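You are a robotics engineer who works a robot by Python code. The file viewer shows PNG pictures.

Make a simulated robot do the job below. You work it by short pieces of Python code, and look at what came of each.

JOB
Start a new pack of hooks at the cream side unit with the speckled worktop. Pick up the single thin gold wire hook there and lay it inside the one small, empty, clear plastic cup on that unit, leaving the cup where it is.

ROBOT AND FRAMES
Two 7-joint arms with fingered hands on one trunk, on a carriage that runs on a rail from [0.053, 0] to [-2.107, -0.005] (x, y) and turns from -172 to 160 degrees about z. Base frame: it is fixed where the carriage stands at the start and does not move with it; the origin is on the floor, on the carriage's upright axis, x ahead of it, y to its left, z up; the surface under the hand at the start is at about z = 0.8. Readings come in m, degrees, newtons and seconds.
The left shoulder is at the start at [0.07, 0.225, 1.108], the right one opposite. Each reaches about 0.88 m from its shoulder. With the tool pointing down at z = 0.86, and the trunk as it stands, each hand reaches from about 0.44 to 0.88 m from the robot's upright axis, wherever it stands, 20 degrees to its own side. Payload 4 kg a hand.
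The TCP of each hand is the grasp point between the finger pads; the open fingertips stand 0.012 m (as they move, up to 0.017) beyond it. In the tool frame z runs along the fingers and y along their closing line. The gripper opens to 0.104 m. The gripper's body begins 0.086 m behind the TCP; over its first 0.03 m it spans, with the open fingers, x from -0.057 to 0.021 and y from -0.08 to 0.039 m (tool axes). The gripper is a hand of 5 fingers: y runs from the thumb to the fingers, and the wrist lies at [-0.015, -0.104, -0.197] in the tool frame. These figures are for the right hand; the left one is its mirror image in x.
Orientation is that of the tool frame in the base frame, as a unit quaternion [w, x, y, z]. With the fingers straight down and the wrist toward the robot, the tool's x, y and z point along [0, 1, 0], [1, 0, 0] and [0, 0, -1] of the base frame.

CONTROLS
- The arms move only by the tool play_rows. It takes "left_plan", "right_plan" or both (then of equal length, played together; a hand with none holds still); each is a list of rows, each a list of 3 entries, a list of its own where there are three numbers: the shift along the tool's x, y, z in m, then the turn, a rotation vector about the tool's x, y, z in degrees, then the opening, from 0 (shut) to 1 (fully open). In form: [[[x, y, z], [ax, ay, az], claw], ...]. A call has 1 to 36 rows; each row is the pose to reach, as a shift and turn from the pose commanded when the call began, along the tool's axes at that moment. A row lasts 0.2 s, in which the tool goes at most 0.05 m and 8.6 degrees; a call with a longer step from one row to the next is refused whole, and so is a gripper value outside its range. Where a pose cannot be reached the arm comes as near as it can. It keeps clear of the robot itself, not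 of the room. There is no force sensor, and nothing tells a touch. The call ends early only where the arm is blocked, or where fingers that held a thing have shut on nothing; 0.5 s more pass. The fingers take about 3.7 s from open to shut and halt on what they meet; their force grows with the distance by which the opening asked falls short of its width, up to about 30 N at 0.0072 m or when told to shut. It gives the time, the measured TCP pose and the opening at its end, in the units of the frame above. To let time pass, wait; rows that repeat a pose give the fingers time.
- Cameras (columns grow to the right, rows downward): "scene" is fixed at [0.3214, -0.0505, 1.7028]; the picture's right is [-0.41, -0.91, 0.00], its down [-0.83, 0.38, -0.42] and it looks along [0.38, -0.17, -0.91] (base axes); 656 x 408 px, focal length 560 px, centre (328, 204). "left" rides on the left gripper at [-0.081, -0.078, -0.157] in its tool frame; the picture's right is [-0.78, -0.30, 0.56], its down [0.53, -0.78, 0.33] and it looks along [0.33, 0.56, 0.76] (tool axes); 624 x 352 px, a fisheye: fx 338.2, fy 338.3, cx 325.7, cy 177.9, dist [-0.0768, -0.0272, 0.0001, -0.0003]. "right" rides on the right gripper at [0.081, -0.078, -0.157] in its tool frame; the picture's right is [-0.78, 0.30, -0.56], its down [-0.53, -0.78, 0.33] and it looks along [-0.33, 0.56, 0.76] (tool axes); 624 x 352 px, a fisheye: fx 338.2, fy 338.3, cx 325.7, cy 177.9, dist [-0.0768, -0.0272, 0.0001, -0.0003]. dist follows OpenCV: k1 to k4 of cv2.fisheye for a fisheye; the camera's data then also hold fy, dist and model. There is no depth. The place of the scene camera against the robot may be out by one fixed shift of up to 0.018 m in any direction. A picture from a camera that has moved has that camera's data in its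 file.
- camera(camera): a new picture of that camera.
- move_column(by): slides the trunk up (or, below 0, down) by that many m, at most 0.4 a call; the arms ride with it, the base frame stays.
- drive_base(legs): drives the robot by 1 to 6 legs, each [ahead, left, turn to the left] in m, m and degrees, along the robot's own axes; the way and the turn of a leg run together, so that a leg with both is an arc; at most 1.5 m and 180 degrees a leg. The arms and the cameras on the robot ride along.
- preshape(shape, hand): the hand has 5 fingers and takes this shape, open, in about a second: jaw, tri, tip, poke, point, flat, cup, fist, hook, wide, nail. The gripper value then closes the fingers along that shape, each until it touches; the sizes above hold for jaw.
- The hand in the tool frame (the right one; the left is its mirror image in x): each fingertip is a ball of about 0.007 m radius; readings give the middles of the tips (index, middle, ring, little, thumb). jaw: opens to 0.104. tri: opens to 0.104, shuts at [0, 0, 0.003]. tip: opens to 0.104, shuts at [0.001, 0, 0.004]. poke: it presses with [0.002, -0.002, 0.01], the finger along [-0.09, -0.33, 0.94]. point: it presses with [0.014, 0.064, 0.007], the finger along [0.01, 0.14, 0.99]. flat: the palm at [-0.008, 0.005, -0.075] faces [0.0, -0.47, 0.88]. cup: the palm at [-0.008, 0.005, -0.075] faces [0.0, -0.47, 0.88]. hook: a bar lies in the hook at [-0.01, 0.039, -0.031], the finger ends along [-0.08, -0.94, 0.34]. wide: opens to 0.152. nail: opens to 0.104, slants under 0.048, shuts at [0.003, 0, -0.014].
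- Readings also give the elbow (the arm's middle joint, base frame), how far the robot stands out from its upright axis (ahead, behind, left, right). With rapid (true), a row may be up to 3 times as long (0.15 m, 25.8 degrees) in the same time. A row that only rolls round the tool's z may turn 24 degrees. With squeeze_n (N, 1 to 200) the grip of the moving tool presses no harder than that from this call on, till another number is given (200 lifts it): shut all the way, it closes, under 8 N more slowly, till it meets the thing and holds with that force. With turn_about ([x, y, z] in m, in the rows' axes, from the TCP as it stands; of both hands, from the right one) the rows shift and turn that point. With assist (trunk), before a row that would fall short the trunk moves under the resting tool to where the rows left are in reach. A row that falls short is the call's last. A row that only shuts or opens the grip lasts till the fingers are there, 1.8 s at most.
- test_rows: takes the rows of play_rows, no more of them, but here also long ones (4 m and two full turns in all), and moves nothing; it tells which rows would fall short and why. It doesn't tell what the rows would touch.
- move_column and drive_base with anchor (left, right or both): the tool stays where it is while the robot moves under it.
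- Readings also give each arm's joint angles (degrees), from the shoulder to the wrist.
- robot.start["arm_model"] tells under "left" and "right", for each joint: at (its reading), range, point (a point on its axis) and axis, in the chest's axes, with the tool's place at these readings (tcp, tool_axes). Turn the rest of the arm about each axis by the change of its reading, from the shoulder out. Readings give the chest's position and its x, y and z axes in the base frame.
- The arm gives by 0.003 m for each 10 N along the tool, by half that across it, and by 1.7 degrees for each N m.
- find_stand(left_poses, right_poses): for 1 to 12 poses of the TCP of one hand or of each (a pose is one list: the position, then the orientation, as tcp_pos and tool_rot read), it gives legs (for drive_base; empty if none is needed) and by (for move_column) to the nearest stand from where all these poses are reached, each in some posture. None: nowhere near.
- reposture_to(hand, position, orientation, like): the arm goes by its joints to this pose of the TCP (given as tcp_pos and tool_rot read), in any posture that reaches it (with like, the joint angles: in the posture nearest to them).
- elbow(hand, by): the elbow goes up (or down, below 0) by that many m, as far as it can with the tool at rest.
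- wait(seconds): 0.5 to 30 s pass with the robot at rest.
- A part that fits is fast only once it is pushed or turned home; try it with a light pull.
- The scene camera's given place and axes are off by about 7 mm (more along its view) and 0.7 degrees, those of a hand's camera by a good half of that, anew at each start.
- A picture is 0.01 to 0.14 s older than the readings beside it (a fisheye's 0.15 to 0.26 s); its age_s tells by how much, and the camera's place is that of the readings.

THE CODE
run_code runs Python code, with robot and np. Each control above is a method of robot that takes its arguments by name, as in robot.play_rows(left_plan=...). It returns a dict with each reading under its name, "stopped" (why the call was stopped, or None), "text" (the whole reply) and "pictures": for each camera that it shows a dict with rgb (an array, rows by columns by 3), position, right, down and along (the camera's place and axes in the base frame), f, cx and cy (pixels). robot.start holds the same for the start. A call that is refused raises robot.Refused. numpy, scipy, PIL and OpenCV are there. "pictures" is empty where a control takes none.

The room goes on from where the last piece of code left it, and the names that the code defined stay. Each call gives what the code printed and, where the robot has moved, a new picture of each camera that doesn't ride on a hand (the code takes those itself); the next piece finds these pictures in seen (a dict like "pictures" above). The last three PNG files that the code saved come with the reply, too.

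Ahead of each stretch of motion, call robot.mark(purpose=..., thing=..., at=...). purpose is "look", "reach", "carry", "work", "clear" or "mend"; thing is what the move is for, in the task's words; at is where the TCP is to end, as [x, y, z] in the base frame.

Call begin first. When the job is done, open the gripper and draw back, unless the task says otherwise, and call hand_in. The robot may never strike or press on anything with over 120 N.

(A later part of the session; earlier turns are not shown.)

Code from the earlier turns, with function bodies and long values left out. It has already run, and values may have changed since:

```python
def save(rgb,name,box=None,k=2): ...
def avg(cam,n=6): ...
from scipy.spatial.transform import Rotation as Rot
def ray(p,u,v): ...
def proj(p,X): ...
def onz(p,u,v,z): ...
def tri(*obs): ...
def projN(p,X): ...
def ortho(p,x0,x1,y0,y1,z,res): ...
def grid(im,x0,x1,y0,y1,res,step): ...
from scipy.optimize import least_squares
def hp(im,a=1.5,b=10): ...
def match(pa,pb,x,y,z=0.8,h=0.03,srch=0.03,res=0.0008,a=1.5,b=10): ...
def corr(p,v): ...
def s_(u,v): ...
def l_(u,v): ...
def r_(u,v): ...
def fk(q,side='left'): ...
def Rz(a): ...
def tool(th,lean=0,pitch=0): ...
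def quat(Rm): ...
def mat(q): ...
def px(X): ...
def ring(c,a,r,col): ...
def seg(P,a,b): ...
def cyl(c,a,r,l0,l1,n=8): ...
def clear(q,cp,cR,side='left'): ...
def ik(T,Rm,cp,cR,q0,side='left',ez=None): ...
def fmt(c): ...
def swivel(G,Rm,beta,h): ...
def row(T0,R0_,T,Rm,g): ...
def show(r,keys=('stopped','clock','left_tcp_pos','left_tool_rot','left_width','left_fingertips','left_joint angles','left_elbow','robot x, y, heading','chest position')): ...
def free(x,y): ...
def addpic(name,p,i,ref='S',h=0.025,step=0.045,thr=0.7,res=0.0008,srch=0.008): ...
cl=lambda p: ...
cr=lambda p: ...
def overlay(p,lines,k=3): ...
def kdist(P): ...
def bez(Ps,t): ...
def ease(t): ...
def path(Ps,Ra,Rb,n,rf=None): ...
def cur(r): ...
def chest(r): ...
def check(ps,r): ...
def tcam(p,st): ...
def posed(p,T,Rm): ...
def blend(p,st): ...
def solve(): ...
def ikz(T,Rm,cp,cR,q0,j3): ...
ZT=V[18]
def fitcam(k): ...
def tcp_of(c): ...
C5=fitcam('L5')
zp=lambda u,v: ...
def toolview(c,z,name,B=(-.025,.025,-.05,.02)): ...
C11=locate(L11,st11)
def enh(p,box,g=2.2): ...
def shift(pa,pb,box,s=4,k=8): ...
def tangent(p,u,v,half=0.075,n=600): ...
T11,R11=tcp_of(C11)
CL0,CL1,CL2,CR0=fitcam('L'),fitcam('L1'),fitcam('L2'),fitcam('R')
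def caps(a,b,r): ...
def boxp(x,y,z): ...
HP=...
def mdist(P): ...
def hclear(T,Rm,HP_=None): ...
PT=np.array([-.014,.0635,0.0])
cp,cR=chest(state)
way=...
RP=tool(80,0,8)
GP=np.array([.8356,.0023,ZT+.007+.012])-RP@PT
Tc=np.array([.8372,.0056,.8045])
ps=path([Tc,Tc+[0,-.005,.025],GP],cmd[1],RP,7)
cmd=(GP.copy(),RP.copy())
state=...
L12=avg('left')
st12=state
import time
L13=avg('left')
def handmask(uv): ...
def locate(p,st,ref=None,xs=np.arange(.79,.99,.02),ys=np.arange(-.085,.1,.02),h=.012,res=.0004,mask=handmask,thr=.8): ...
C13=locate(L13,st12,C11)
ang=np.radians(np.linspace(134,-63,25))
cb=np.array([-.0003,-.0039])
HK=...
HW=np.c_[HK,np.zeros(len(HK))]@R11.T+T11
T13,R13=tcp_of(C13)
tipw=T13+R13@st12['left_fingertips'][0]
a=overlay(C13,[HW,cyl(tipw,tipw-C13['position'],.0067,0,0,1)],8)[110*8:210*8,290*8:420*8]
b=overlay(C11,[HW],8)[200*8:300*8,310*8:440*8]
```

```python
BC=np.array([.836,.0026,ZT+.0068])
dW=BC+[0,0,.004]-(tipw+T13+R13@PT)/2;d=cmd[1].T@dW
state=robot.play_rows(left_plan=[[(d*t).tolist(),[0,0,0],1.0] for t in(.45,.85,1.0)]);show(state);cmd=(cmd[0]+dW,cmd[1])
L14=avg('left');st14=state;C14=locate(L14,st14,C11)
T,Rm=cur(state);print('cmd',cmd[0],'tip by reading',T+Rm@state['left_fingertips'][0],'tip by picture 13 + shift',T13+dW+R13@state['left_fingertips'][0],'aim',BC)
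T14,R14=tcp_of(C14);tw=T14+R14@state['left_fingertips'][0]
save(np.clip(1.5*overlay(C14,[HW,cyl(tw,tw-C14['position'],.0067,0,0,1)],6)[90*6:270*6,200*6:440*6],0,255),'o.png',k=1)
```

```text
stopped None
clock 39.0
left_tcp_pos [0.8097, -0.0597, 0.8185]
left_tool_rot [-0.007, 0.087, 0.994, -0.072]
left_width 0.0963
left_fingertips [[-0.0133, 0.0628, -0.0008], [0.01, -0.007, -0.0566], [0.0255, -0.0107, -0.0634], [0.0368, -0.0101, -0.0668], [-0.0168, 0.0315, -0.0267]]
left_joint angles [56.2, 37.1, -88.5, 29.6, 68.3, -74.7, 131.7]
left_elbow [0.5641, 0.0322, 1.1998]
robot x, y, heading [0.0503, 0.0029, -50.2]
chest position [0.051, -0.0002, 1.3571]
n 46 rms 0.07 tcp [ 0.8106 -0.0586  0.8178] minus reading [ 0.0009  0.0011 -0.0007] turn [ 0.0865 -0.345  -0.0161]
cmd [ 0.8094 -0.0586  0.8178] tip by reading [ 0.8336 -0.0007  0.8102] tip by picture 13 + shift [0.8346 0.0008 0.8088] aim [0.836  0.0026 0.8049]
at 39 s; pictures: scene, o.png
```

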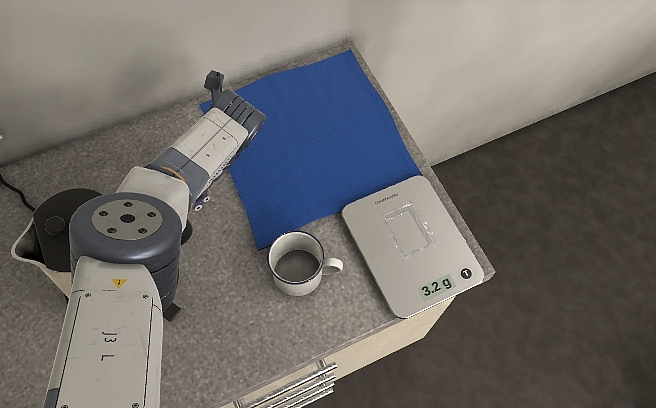

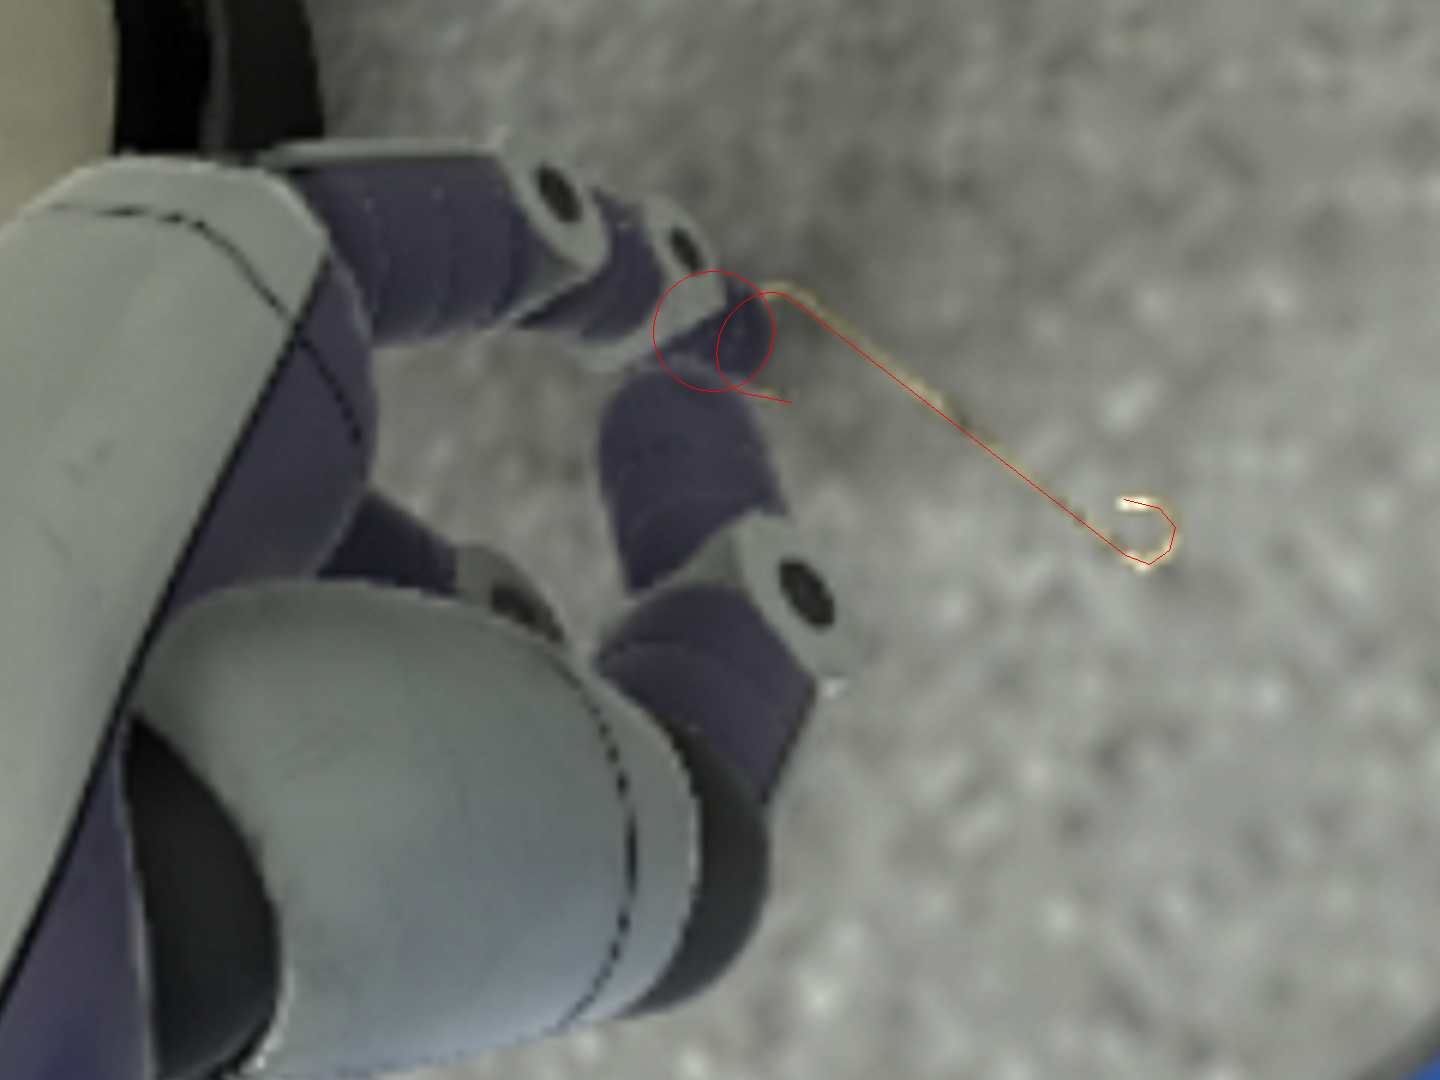

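```python
dW=np.array([.0015,.0017,-.0057]);d=cmd[1].T@dW
state=robot.play_rows(left_plan=[[(cmd[1].T@(dW*t)).tolist(),[0,0,0],1.0] for t in([1,1,.4],[1,1,.85],[1,1,1])],squeeze_n=200);show(state);cmd=(cmd[0]+dW,cmd[1])
L15=avg('left');st15=state;C15=locate(L15,st15,C11)
def tipview(c,st,lines=()):
    T,Rm=tcp_of(c);tw=T+Rm@st['left_fingertips'][0];Tr,Rr=cur(st);print('cmd',cmd[0],'reading-cmd',Tr-cmd[0],'tip by picture',tw,'by reading',Tr+Rr@st['left_fingertips'][0])
    save(np.clip(1.5*overlay(c,list(lines),6)[90*6:270*6,200*6:440*6],0,255),'o.png',k=1)
tipview(C15,st15)
HP=np.array(caps([-.014,.064,0],[-.013,.056,-.04],.009)+caps([-.013,.056,-.04],[-.012,.033,-.08],.011)+boxp((0,.058),(-.018,.041),(-.085,-.025))+caps([0,-.035,-.105],[-.015,-.012,-.055],.02)+caps([-.015,-.012,-.055],[-.017,.01,-.028],.014)+boxp((-.024,.058),(-.06,.03),(-.116,-.086)))
from scipy.interpolate import PchipInterpolator as Pch
way=np.array([(.836,.003,80),(.815,-.016,83),(.79,-.032,86),(.76,-.039,88),(.727,-.037,87),(.70,-.023,80),(.68,-.007,68),(.655,.004,50),(.62,.006,28),(.58,.006,0),(.54,.006,-30),(.50,.006,-55)])
fy=Pch(-way[:,0],way[:,1]);fth=Pch(-way[:,0],way[:,2])
q=np.array(state['left_joint angles']);cp,cR=chest(state)
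for x in np.arange(.836,.49,-.014):
    y,th=float(fy(-x)),float(fth(-x));Rm=tool(th,0,8);T=np.array([x,y,ZT+.006])-Rm@PT
    q,e=ik(T,Rm,cp,cR,q);c_=clear(q,cp,cR);print(round(x,3),round(y,3),round(th),q.round(),round(e,1),hclear(T,Rm),'arm',min(c_[k] for k in('wrist','fore','flange','cam')))
```

```text
stopped None
clock 39.9
left_tcp_pos [0.8103, -0.0585, 0.8149]
left_tool_rot [-0.004, 0.086, 0.994, -0.068]
left_width 0.0
left_fingertips [[-0.0146, 0.0621, -0.0002], [0.01, -0.007, -0.0566], [0.0255, -0.0107, -0.0634], [0.0368, -0.0101, -0.0668], [-0.0168, 0.0315, -0.0267]]
left_joint angles [55.9, 35.8, -88.3, 26.7, 68.3, -74.0, 130.5]
left_elbow [0.5619, 0.0223, 1.1941]
robot x, y, heading [0.0503, 0.0029, -50.2]
chest position [0.0498, -0.0002, 1.3561]
n 44 rms 0.07 tcp [ 0.8128 -0.0565  0.814 ] minus reading [ 0.0025  0.002  -0.0009] turn [-0.1911  0.0127 -0.0497]
cmd [ 0.8109 -0.0569  0.8121] reading-cmd [-0.0006 -0.0016  0.0028] tip by picture [0.8378 0.0016 0.8056] by reading [ 0.8353 -0.0004  0.8067]
0.836 0.003 80 [ 56.  36. -88.  26.  69. -74. 130.] 0.0 kettle 0.023 mug 0.104 switch 0.119 arm 0.057
0.822 -0.01 82 [ 56.  35. -88.  28.  69. -76. 134.] 0.0 kettle 0.013 mug 0.090 switch 0.120 arm 0.065
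0.808 -0.021 84 [ 56.  35. -88.  30.  69. -77. 138.] 0.0 kettle 0.012 mug 0.077 switch 0.123 arm 0.072
0.794 -0.03 86 [ 56.  35. -88.  33.  69. -79. 142.] 0.0 kettle 0.021 mug 0.066 switch 0.126 arm 0.078
0.78 -0.035 87 [ 56.  36. -88.  37.  69. -80. 146.] 0.0 kettle 0.029 mug 0.053 switch 0.124 arm 0.082
0.766 -0.039 88 [ 56.  37. -88.  42.  69. -81. 149.] 0.0 kettle 0.033 mug 0.040 switch 0.121 arm 0.085
0.752 -0.039 88 [ 55.  39. -88.  47.  68. -82. 153.] 0.0 kettle 0.025 mug 0.027 switch 0.114 arm 0.085
0.738 -0.038 88 [ 55.  41. -89.  52.  68. -83. 156.] 0.0 kettle 0.019 mug 0.015 switch 0.108 arm 0.086
0.724 -0.036 87 [ 54.  43. -89.  58.  67. -83. 159.] 0.0 kettle 0.016 mug 0.005 switch 0.101 arm 0.087
0.71 -0.03 84 [ 53.  46. -90.  65.  65. -83. 161.] 0.0 kettle 0.014 mug 0.005 switch 0.087 arm 0.085
0.696 -0.02 78 [ 53.  49. -92.  73.  62. -82. 162.] 0.0 kettle 0.017 mug 0.018 switch 0.070 arm 0.085
0.682 -0.008 69 [ 52.  53. -94.  82.  57. -81. 161.] 0.0 kettle 0.026 mug 0.019 switch 0.048 arm 0.089
0.668 -0.0 59 [ 51.  56. -97.  91.  51. -79. 160.] 0.0 kettle 0.039 mug 0.023 switch 0.033 arm 0.101
0.654 0.004 49 [  50.   59. -100.   98.   44.  -78.  158.] 0.0 kettle 0.044 mug 0.033 switch 0.027 arm 0.117
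0.64 0.005 40 [  49.   61. -102.  103.   38.  -77.  155.] 0.0 kettle 0.051 mug 0.044 switch 0.026 arm 0.123
0.626 0.006 32 [  48.   63. -105.  107.   31.  -75.  153.] 0.0 kettle 0.060 mug 0.058 switch 0.030 arm 0.129
0.612 0.006 23 [  47.   64. -108.  111.   24.  -74.  150.] 0.0 kettle 0.069 mug 0.075 switch 0.032 arm 0.136
0.598 0.006 13 [  47.   66. -111.  114.   16.  -71.  146.] 0.0 kettle 0.080 mug 0.092 switch 0.036 arm 0.143
0.584 0.006 3 [  46.   69. -114.  116.    9.  -68.  142.] 0.0 kettle 0.089 mug 0.100 switch 0.043 arm 0.15
0.57 0.006 -7 [  45.   71. -116.  118.    1.  -64.  137.] 0.0 kettle 0.089 mug 0.103 switch 0.048 arm 0.157
0.556 0.006 -18 [  44.   73. -119.  118.   -7.  -59.  132.] 0.0 kettle 0.090 mug 0.108 switch 0.048 arm 0.157
0.542 0.006 -29 [  44.   76. -121.  118.  -14.  -54.  128.] 0.0 kettle 0.092 mug 0.113 switch 0.048 arm 0.156
0.528 0.006 -38 [  44.   77. -123.  118.  -21.  -49.  123.] 0.0 kettle 0.096 mug 0.119 switch 0.050 arm 0.155
0.514 0.006 -47 [  44.   79. -124.  117.  -26.  -43.  119.] 0.0 kettle 0.101 mug 0.127 switch 0.053 arm 0.154
0.5 0.006 -55 [  45.   80. -125.  117.  -31.  -39.  116.] 0.0 kettle 0.108 mug 0.135 switch 0.058 arm 0.154
at 40 s; pictures: scene, o.png
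```

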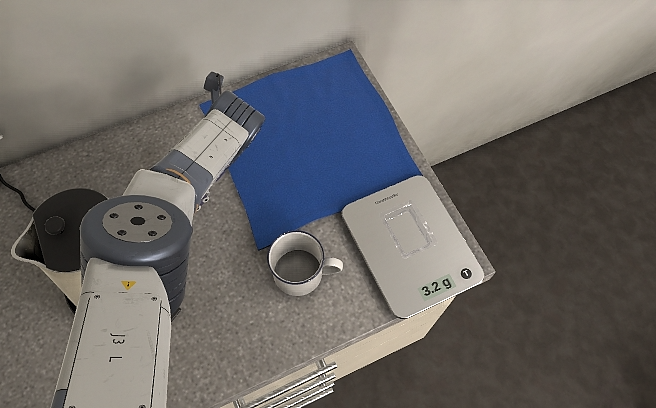

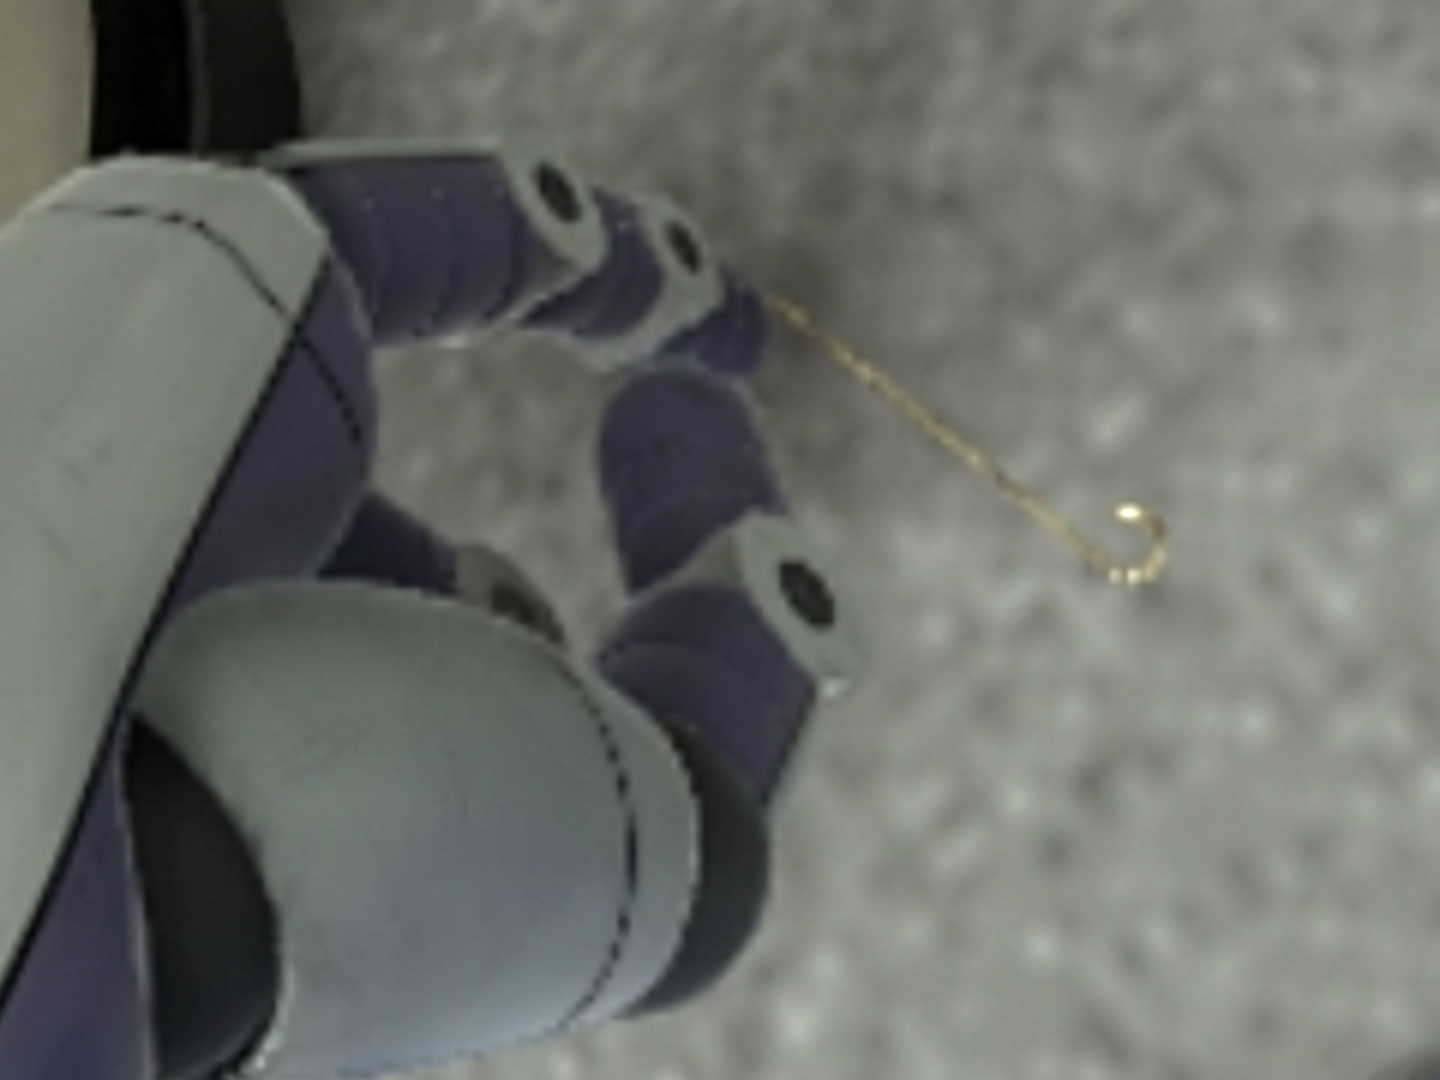

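```python
way=np.array([(.836,.003,80),(.828,-.002,83),(.815,-.014,87),(.79,-.032,90),(.76,-.040,89),(.727,-.039,86),(.70,-.025,79),(.68,-.009,68),(.655,.002,50),(.62,.005,28),(.58,.006,0),(.54,.006,-30),(.50,.006,-55)])
fy=Pch(-way[:,0],way[:,1]);fth=Pch(-way[:,0],way[:,2])
tip0=cmd[0]+cmd[1]@PT;off=tip0-[.836,.003,0];print(tip0)
def drag(x0,x1,n,dz=0):
    global cmd
    ps=[]
    for i in range(1,n+1):
        t=i/n;x=x0+(x1-x0)*(.5*t+.5*ease(t));Rm=tool(float(fth(-x)),0,8);ps.append((np.array([x,float(fy(-x)),dz*min(1,3*t)])+off-Rm@PT,Rm))
    rows=[row(cmd[0],cmd[1],T,Rm,1.0) for T,Rm in ps];tr=robot.test_rows(left_plan=rows)['text'];print(tr[:200])
    assert tr.startswith('every row')
    r=robot.play_rows(left_plan=rows);cmd=ps[-1];off[2]+=dz;return r
robot.mark(purpose='work',thing='thin gold wire hook',at=[0.44,0.065,0.812])
state=drag(.836,.765,10);show(state)
L16=avg('left');st16=state;C16=locate(L16,st16,C13,xs=np.arange(.76,.97,.02));tipview(C16,st16);save(L16['rgb'],'l.png')
```

```text
[0.8356 0.0026 0.8032]
every row is in reach
left fingertips at the last pose, as now bent (base frame): [[0.764, -0.041, 0.803], [0.739, -0.102, 0.869], [0.724, -0.104, 0.876], [0.712, -0.103, 0.88], [0.767, -0.069, 0.834]
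stopped None
clock 42.2
left_tcp_pos [0.7514, -0.1032, 0.8137]
left_tool_rot [0.004, 0.007, 0.998, -0.068]
left_width 0.0
left_fingertips [[-0.0146, 0.0621, -0.0002], [0.01, -0.007, -0.0566], [0.0255, -0.0107, -0.0634], [0.0368, -0.0101, -0.0668], [-0.0168, 0.0315, -0.0267]]
left_joint angles [56.6, 36.8, -89.8, 41.1, 70.0, -81.4, 150.8]
left_elbow [0.563, 0.0311, 1.2052]
robot x, y, heading [0.0503, 0.0029, -50.2]
chest position [0.0506, 0.0011, 1.3564]
n 26 rms 0.05 tcp [ 0.7521 -0.1015  0.813 ] minus reading [ 0.0007  0.0017 -0.0007] turn [ 0.1616 -0.2913 -0.1564]
cmd [ 0.7498 -0.1027  0.8121] reading-cmd [ 0.0016 -0.0005  0.0016] tip by picture [ 0.7678 -0.0402  0.8052] by reading [ 0.7669 -0.0418  0.8056]
at 43 s; pictures: scene, o.png, l.png
```

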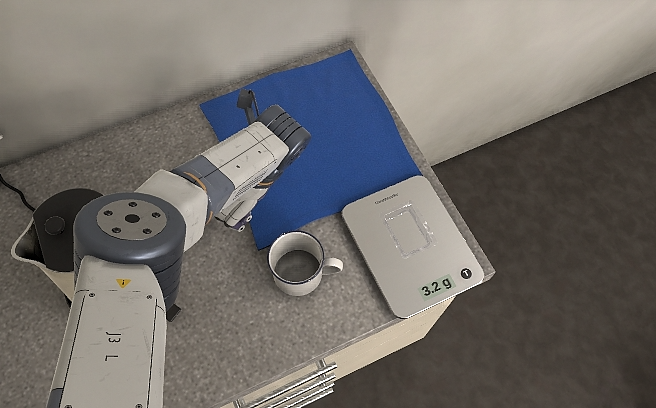

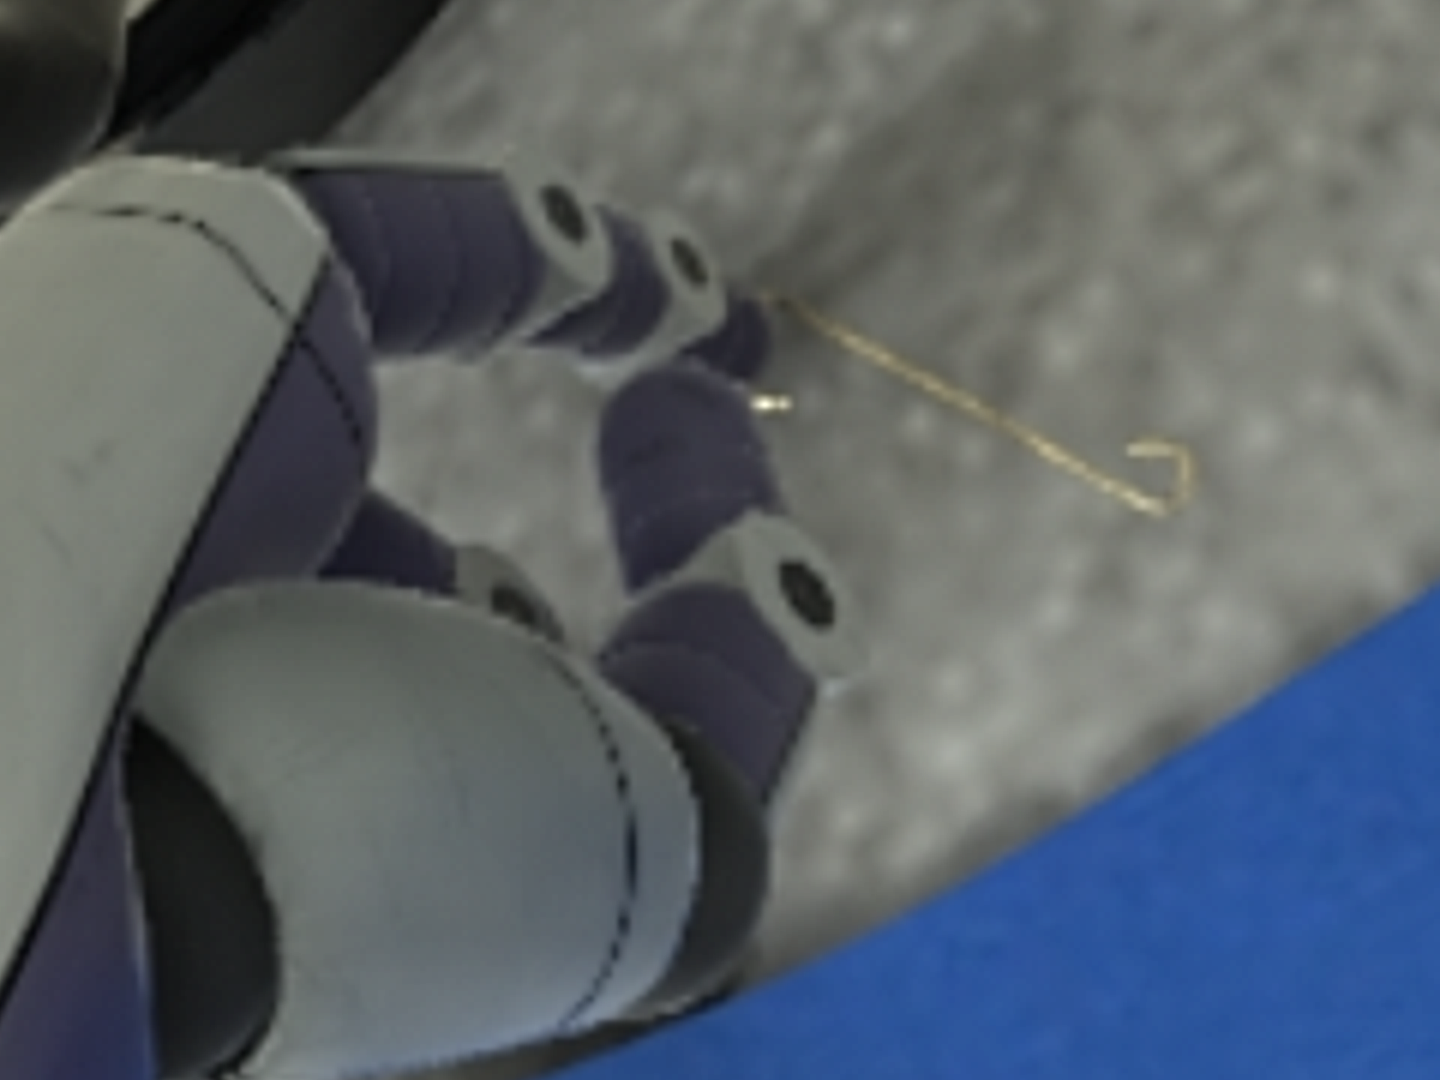

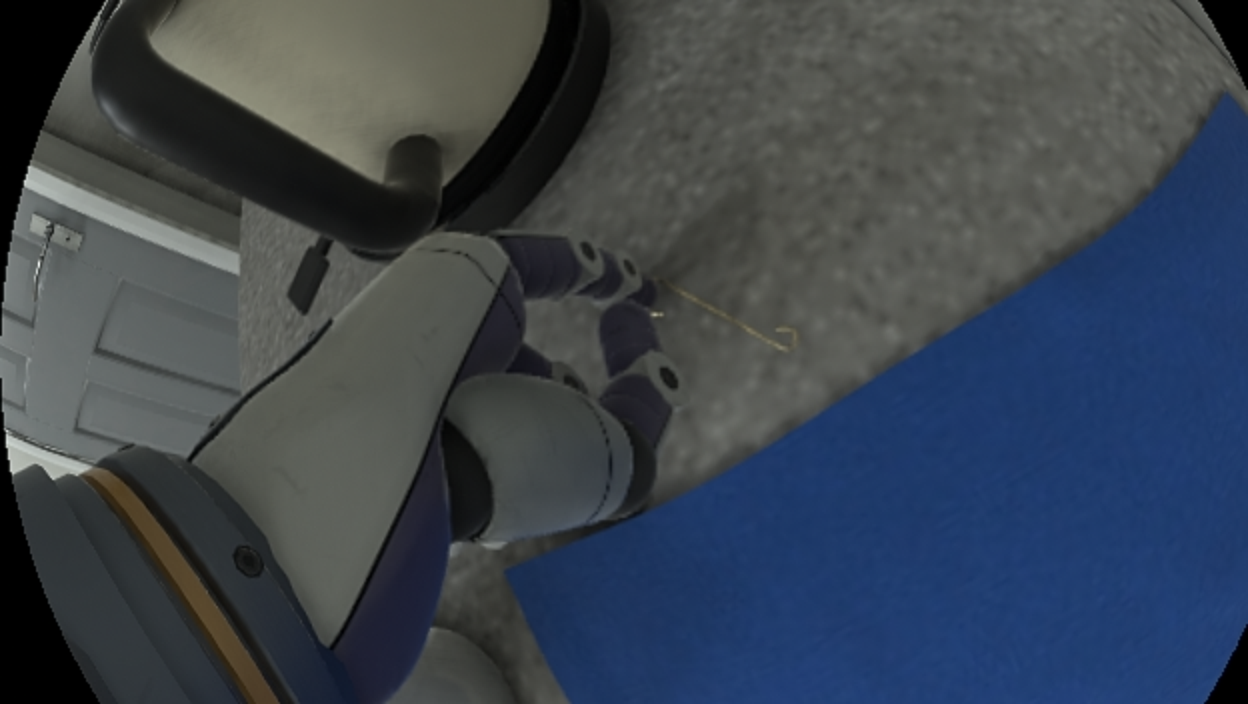

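```python
def hookpix(c,pts): return [onz(c,199.5+u/6,89.5+v/6,ZT+.0005)[:2] for u,v in pts]
print(hookpix(C16,[(790,305),(1160,512),(790,403)]))
state=drag(.765,.645,14);show(state)
L17=avg('left');st17=state;C17=locate(L17,st17,CL1,xs=np.arange(.58,.9,.025),ys=np.arange(-.08,.03,.02),h=.016,res=.0006,thr=.7);tipview(C17,st17);save(L17['rgb'],'l.png')
```

```text
[array([ 0.7736, -0.0379]), array([ 0.7981, -0.0839]), array([ 0.7684, -0.0484])]
every row is in reach
left fingertips at the last pose, as now bent (base frame): [[0.643, 0.003, 0.803], [0.583, -0.022, 0.869], [0.571, -0.013, 0.875], [0.563, -0.004, 0.879], [0.626, -0.019, 0.834]
stopped None
clock 46.0
left_tcp_pos [0.5912, -0.0304, 0.8139]
left_tool_rot [-0.022, 0.396, 0.916, -0.059]
left_width 0.0958
left_fingertips [[-0.0132, 0.0629, -0.0004], [0.01, -0.007, -0.0566], [0.0255, -0.0107, -0.0634], [0.0368, -0.0101, -0.0668], [-0.0168, 0.0315, -0.0267]]
left_joint angles [50.2, 59.6, -102.4, 100.9, 39.5, -77.5, 156.8]
left_elbow [0.5751, 0.1624, 1.2324]
robot x, y, heading [0.0503, 0.0029, -50.2]
chest position [0.0499, 0.0007, 1.3566]
n 19 rms 0.17 tcp [ 0.5909 -0.03    0.8127] minus reading [-0.0003  0.0004 -0.0012] turn [-0.2237 -0.1356 -0.0396]
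cmd [ 0.5894 -0.0303  0.8121] reading-cmd [ 0.0018 -0.0001  0.0018] tip by picture [0.6455 0.0031 0.8053] by reading [0.6458 0.0028 0.8065]
at 46 s; pictures: scene, o.png, l.png
```

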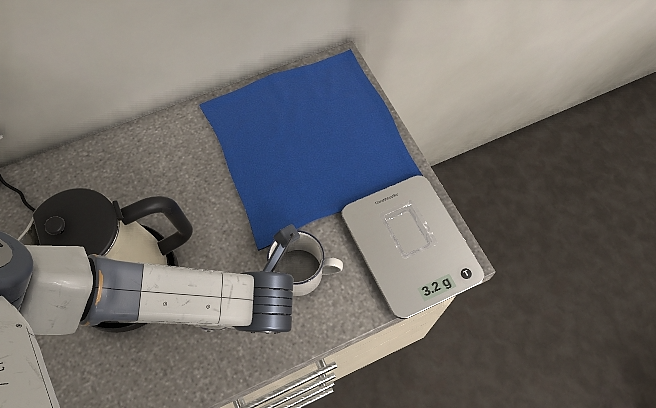

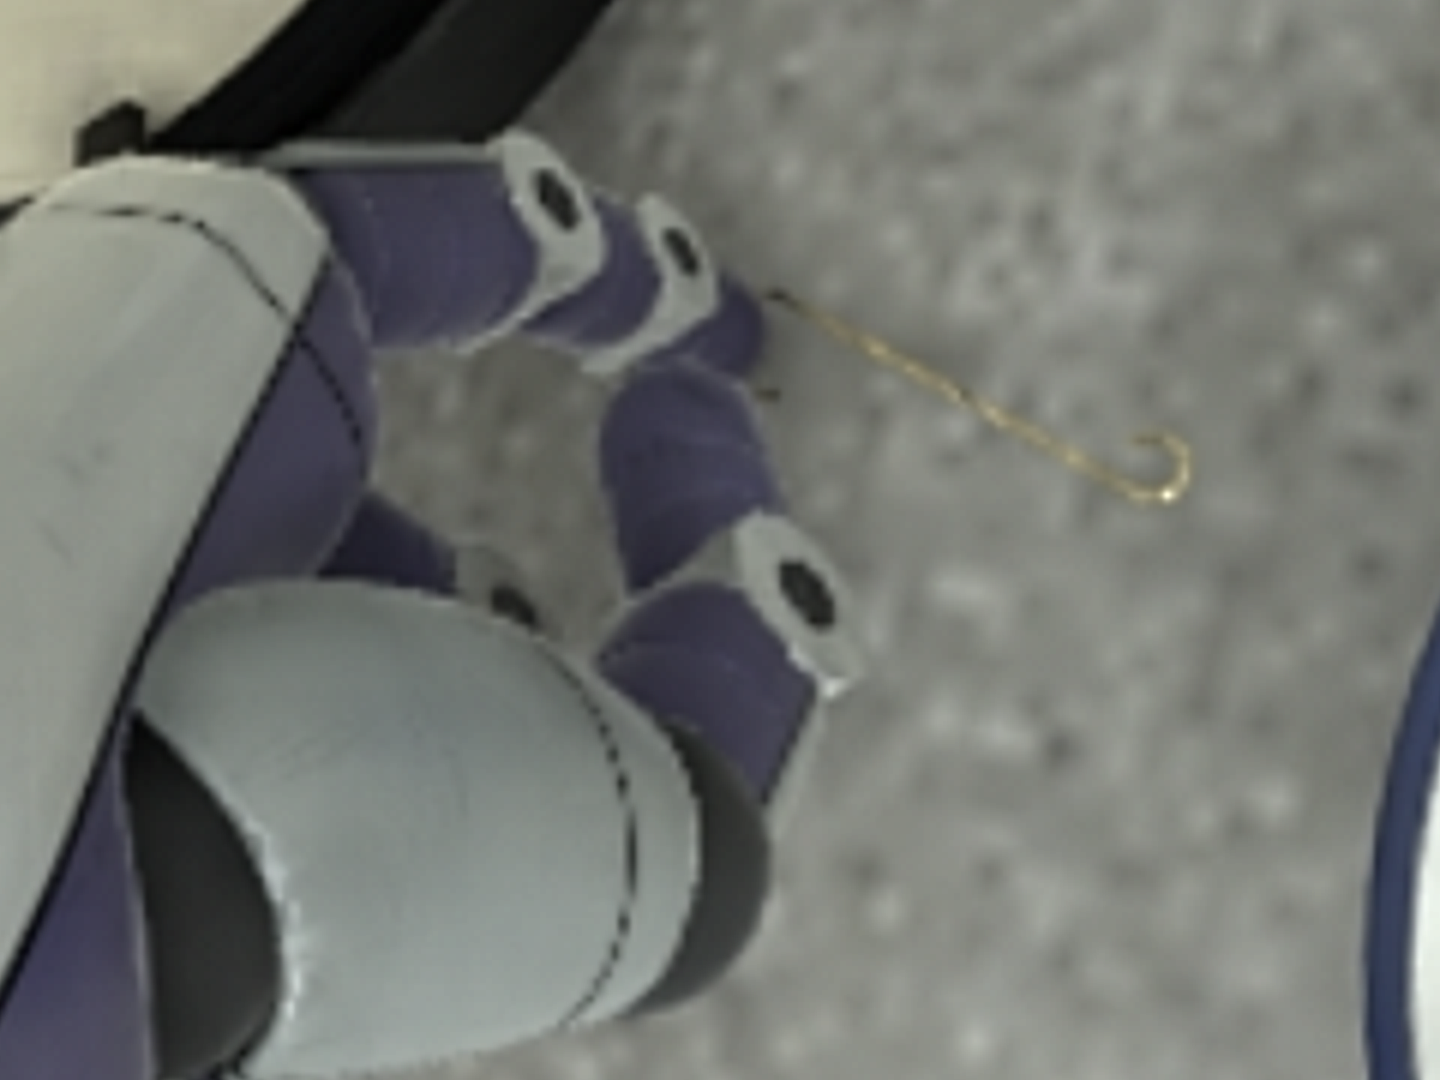

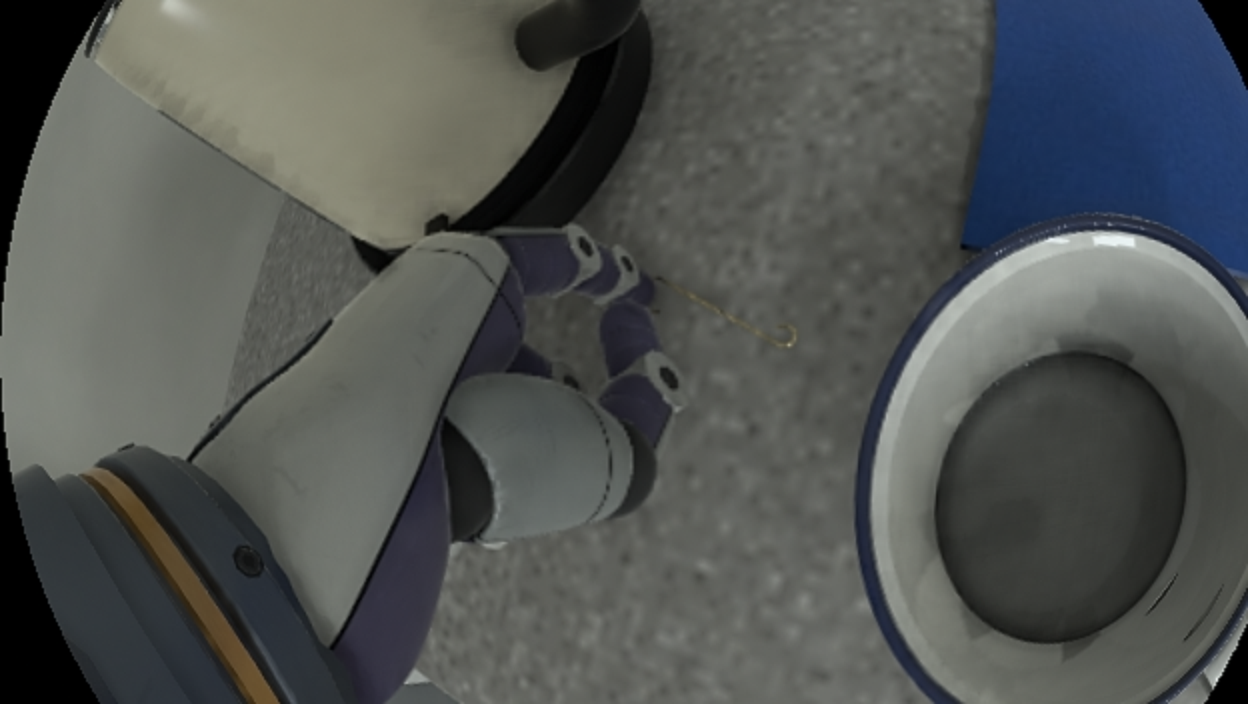

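```python
hp_=hookpix(C17,[(790,301),(1150,497)]);print(hp_,np.degrees(np.arctan2(*(hp_[1]-hp_[0])[::-1])),float(fth(-.645)))
sg=np.diff(HK,axis=0);ln=np.linalg.norm(sg,axis=1);com=((HK[:-1]+sg/2)*ln[:,None]).sum(0)/ln.sum()
ax=(HK[5]-HK[6]);ax/=np.linalg.norm(ax);nx=np.array([-ax[1],ax[0]]);HM=np.c_[(HK-cb)@ax,(HK-cb)@nx];print('com',(com-cb)@ax,(com-cb)@nx,'extent',HM.min(0),HM.max(0),'tail',HM[0])
thE=float(fth(-.645))-180-np.degrees(np.arctan2(*(hp_[1]-hp_[0])[::-1]));print(thE)
way=np.array([(.645,float(fy(-.645)),float(fth(-.645))),(.62,.005,28),(.58,.006,2),(.54,.006,thE+8),(.515,.006,thE),(.49,.006,thE)])
fy=Pch(-way[:,0],way[:,1]);fth=Pch(-way[:,0],way[:,2])
state=drag(.645,.506,17);show(state)
L18=avg('left');st18=state;C18=locate(L18,st18,CL0,xs=np.arange(.495,.6,.018),ys=np.arange(-.12,.05,.018),h=.016,res=.0006,thr=.7);tipview(C18,st18);save(L18['rgb'],'l.png')
B=(0.435,0.525,-0.05,0.035);save(grid(np.clip(1.4*ortho(C18,*B,ZT+.0005,0.0001),0,255),*B,0.0001,0.005),'z.png',k=1)
```

```text
[array([ 0.652 , -0.0009]), array([ 0.6369, -0.0494])] -107.3346905153242 43.55127000602279
com 0.022280616059904963 -0.004488345267420064 extent [-0.0062 -0.0122] [0.0561 0.0062] tail [ 0.0487 -0.0107]
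-29.114039478653027
every row is in reach
left fingertips at the last pose, as now bent (base frame): [[0.506, 0.007, 0.804], [0.463, 0.057, 0.869], [0.468, 0.071, 0.875], [0.475, 0.081, 0.879], [0.479, 0.017, 0.834]]
stopped None
clock 50.2
left_tcp_pos [0.4585, 0.0467, 0.8135]
left_tool_rot [-0.053, 0.859, 0.508, -0.031]
left_width 0.0958
left_fingertips [[-0.0139, 0.0619, 0.0004], [0.01, -0.007, -0.0566], [0.0255, -0.0107, -0.0634], [0.0368, -0.0101, -0.0668], [-0.0168, 0.0315, -0.0267]]
left_joint angles [41.7, 72.4, -122.9, 121.4, -18.2, -61.4, 130.8]
left_elbow [0.5608, 0.2392, 1.2589]
robot x, y, heading [0.0503, 0.0029, -50.2]
chest position [0.0504, -0.0002, 1.356]
n 25 rms 0.03 tcp [0.4573 0.0482 0.8134] minus reading [-0.0012  0.0015 -0.0001] turn [-0.0721  0.1048  0.0735]
cmd [0.4575 0.0485 0.8121] reading-cmd [ 0.001  -0.0018  0.0014] tip by picture [0.5044 0.0065 0.8054] by reading [0.5056 0.0049 0.8055]
at 50 s; pictures: scene, o.png, l.png, z.png
```

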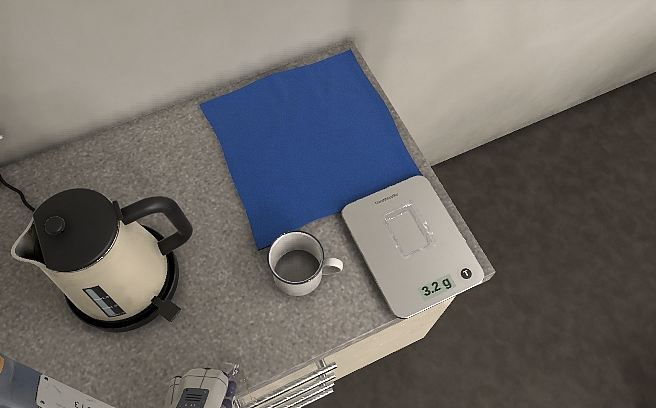

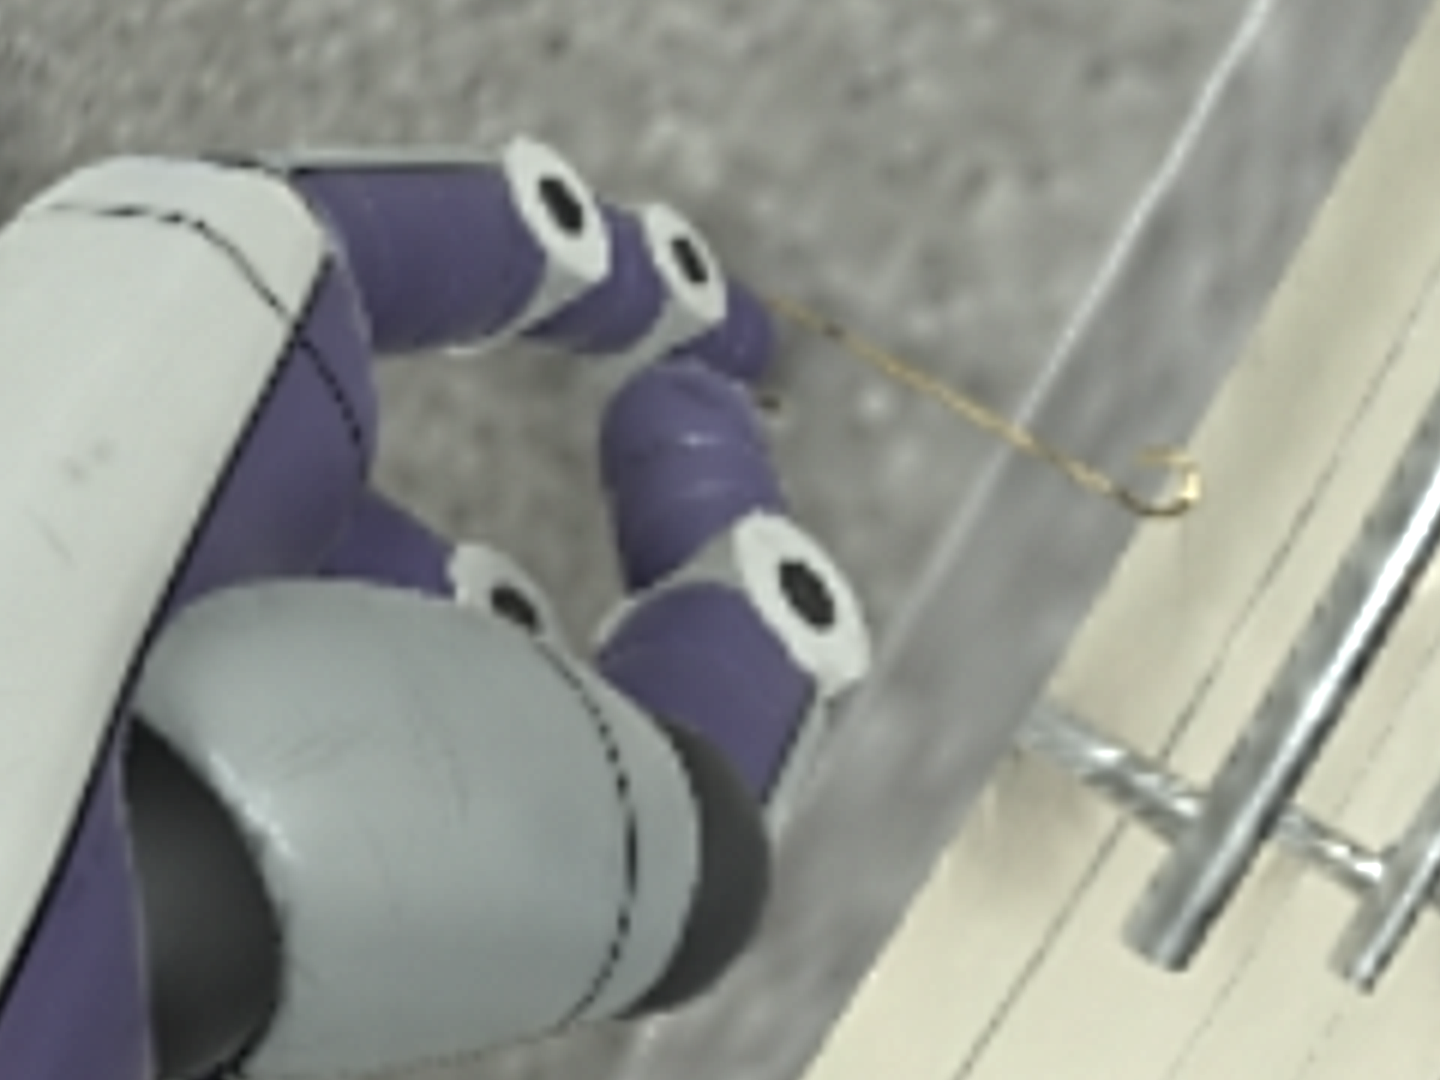

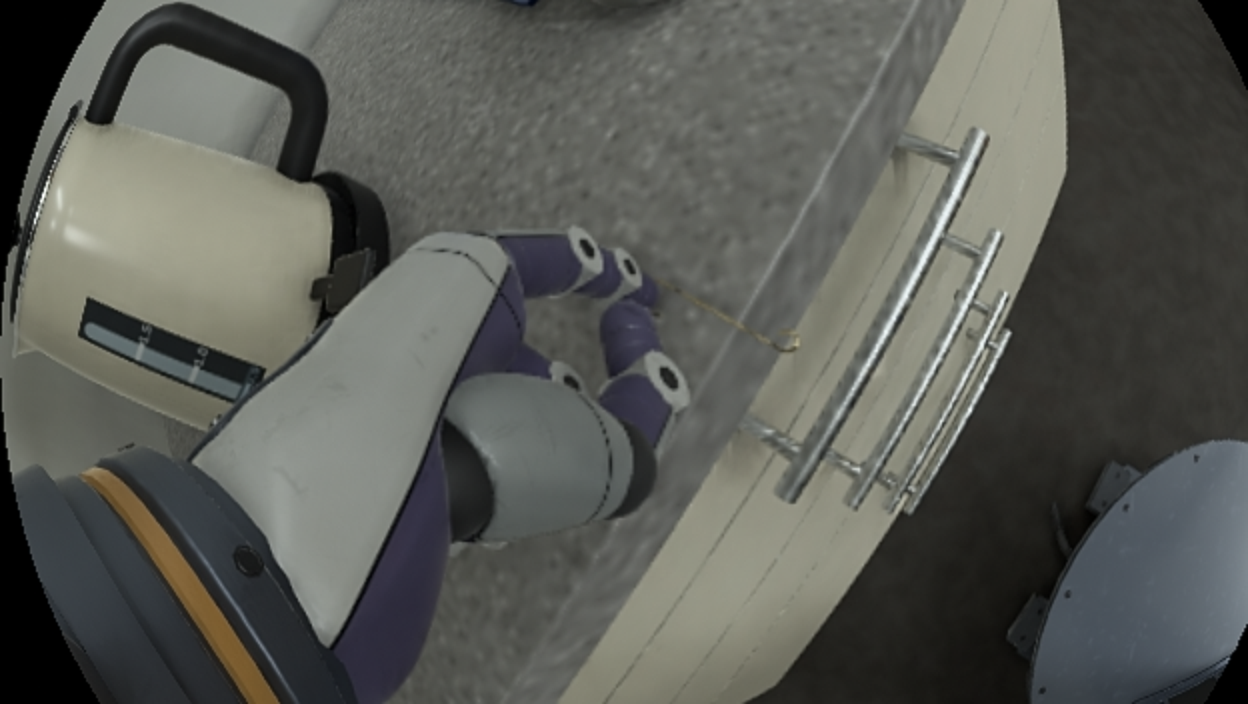

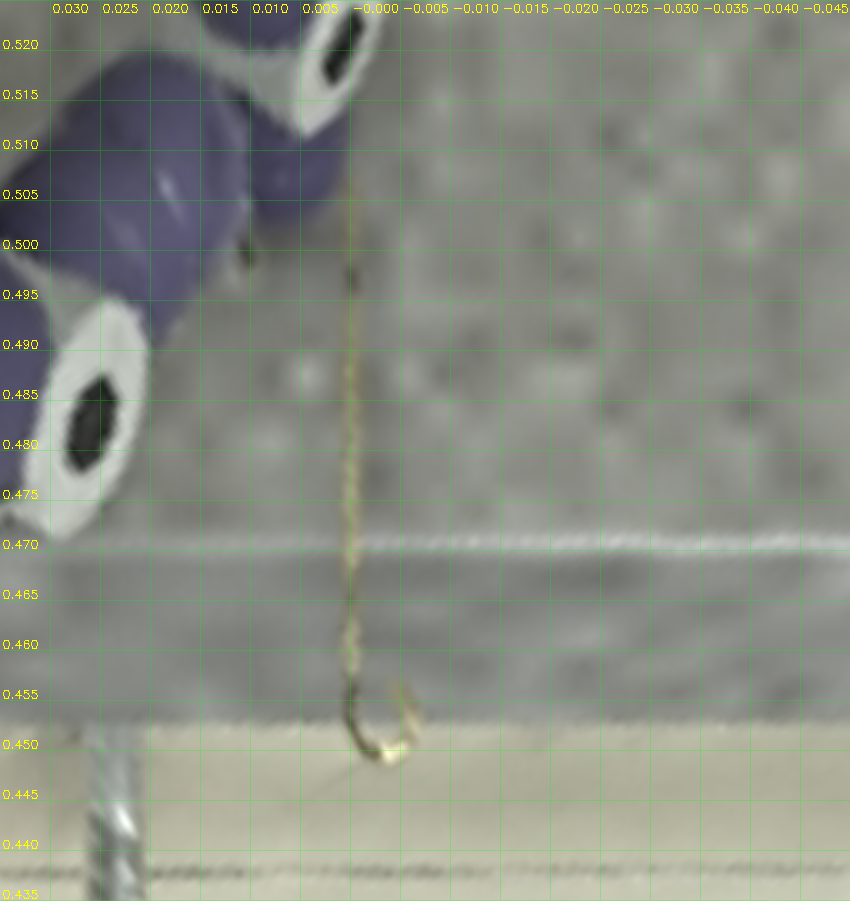

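```python
robot.mark(purpose='reach',thing='thin gold wire hook',at=[0.454,-0.003,0.802])
state=robot.play_rows(left_plan=[[(cmd[1].T@[0,0,z]).tolist(),[0,0,0],1.0] for z in(.002,.005,.008)]);show(state);cmd=(cmd[0]+[0,0,.008],cmd[1])
L19=avg('left');st19=state
def loc2(p,st,ref): return locate(p,st,ref,xs=np.arange(.49,.6,.018),ys=np.arange(-.12,.05,.018),h=.014,res=.0005,thr=.75)
C19=loc2(L19,st19,C18);tipview(C19,st19)
B=(0.435,0.525,-0.05,0.035);save(grid(np.clip(1.4*ortho(C19,*B,ZT+.0005,0.0001),0,255),*B,0.0001,0.005),'z.png',k=1)
```

```text
stopped None
clock 51.3
left_tcp_pos [0.4573, 0.048, 0.8206]
left_tool_rot [-0.06, 0.859, 0.507, -0.035]
left_width 0.0
left_fingertips [[-0.014, 0.0627, 0.0009], [0.01, -0.007, -0.0566], [0.0255, -0.0107, -0.0634], [0.0368, -0.0101, -0.0668], [-0.0168, 0.0315, -0.0267]]
left_joint angles [42.2, 73.4, -122.8, 122.6, -17.0, -60.8, 129.3]
left_elbow [0.5571, 0.243, 1.2661]
robot x, y, heading [0.0503, 0.0029, -50.2]
chest position [0.0509, -0.0003, 1.356]
n 31 rms 0.19 tcp [0.4555 0.0495 0.8183] minus reading [-0.0018  0.0015 -0.0023] turn [-0.0378 -0.0334  0.0351]
cmd [0.4575 0.0485 0.8201] reading-cmd [-0.0002 -0.0005  0.0005] tip by picture [0.503  0.0073 0.8088] by reading [0.5048 0.0058 0.811 ]
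at 51 s; pictures: scene, o.png, z.png
```

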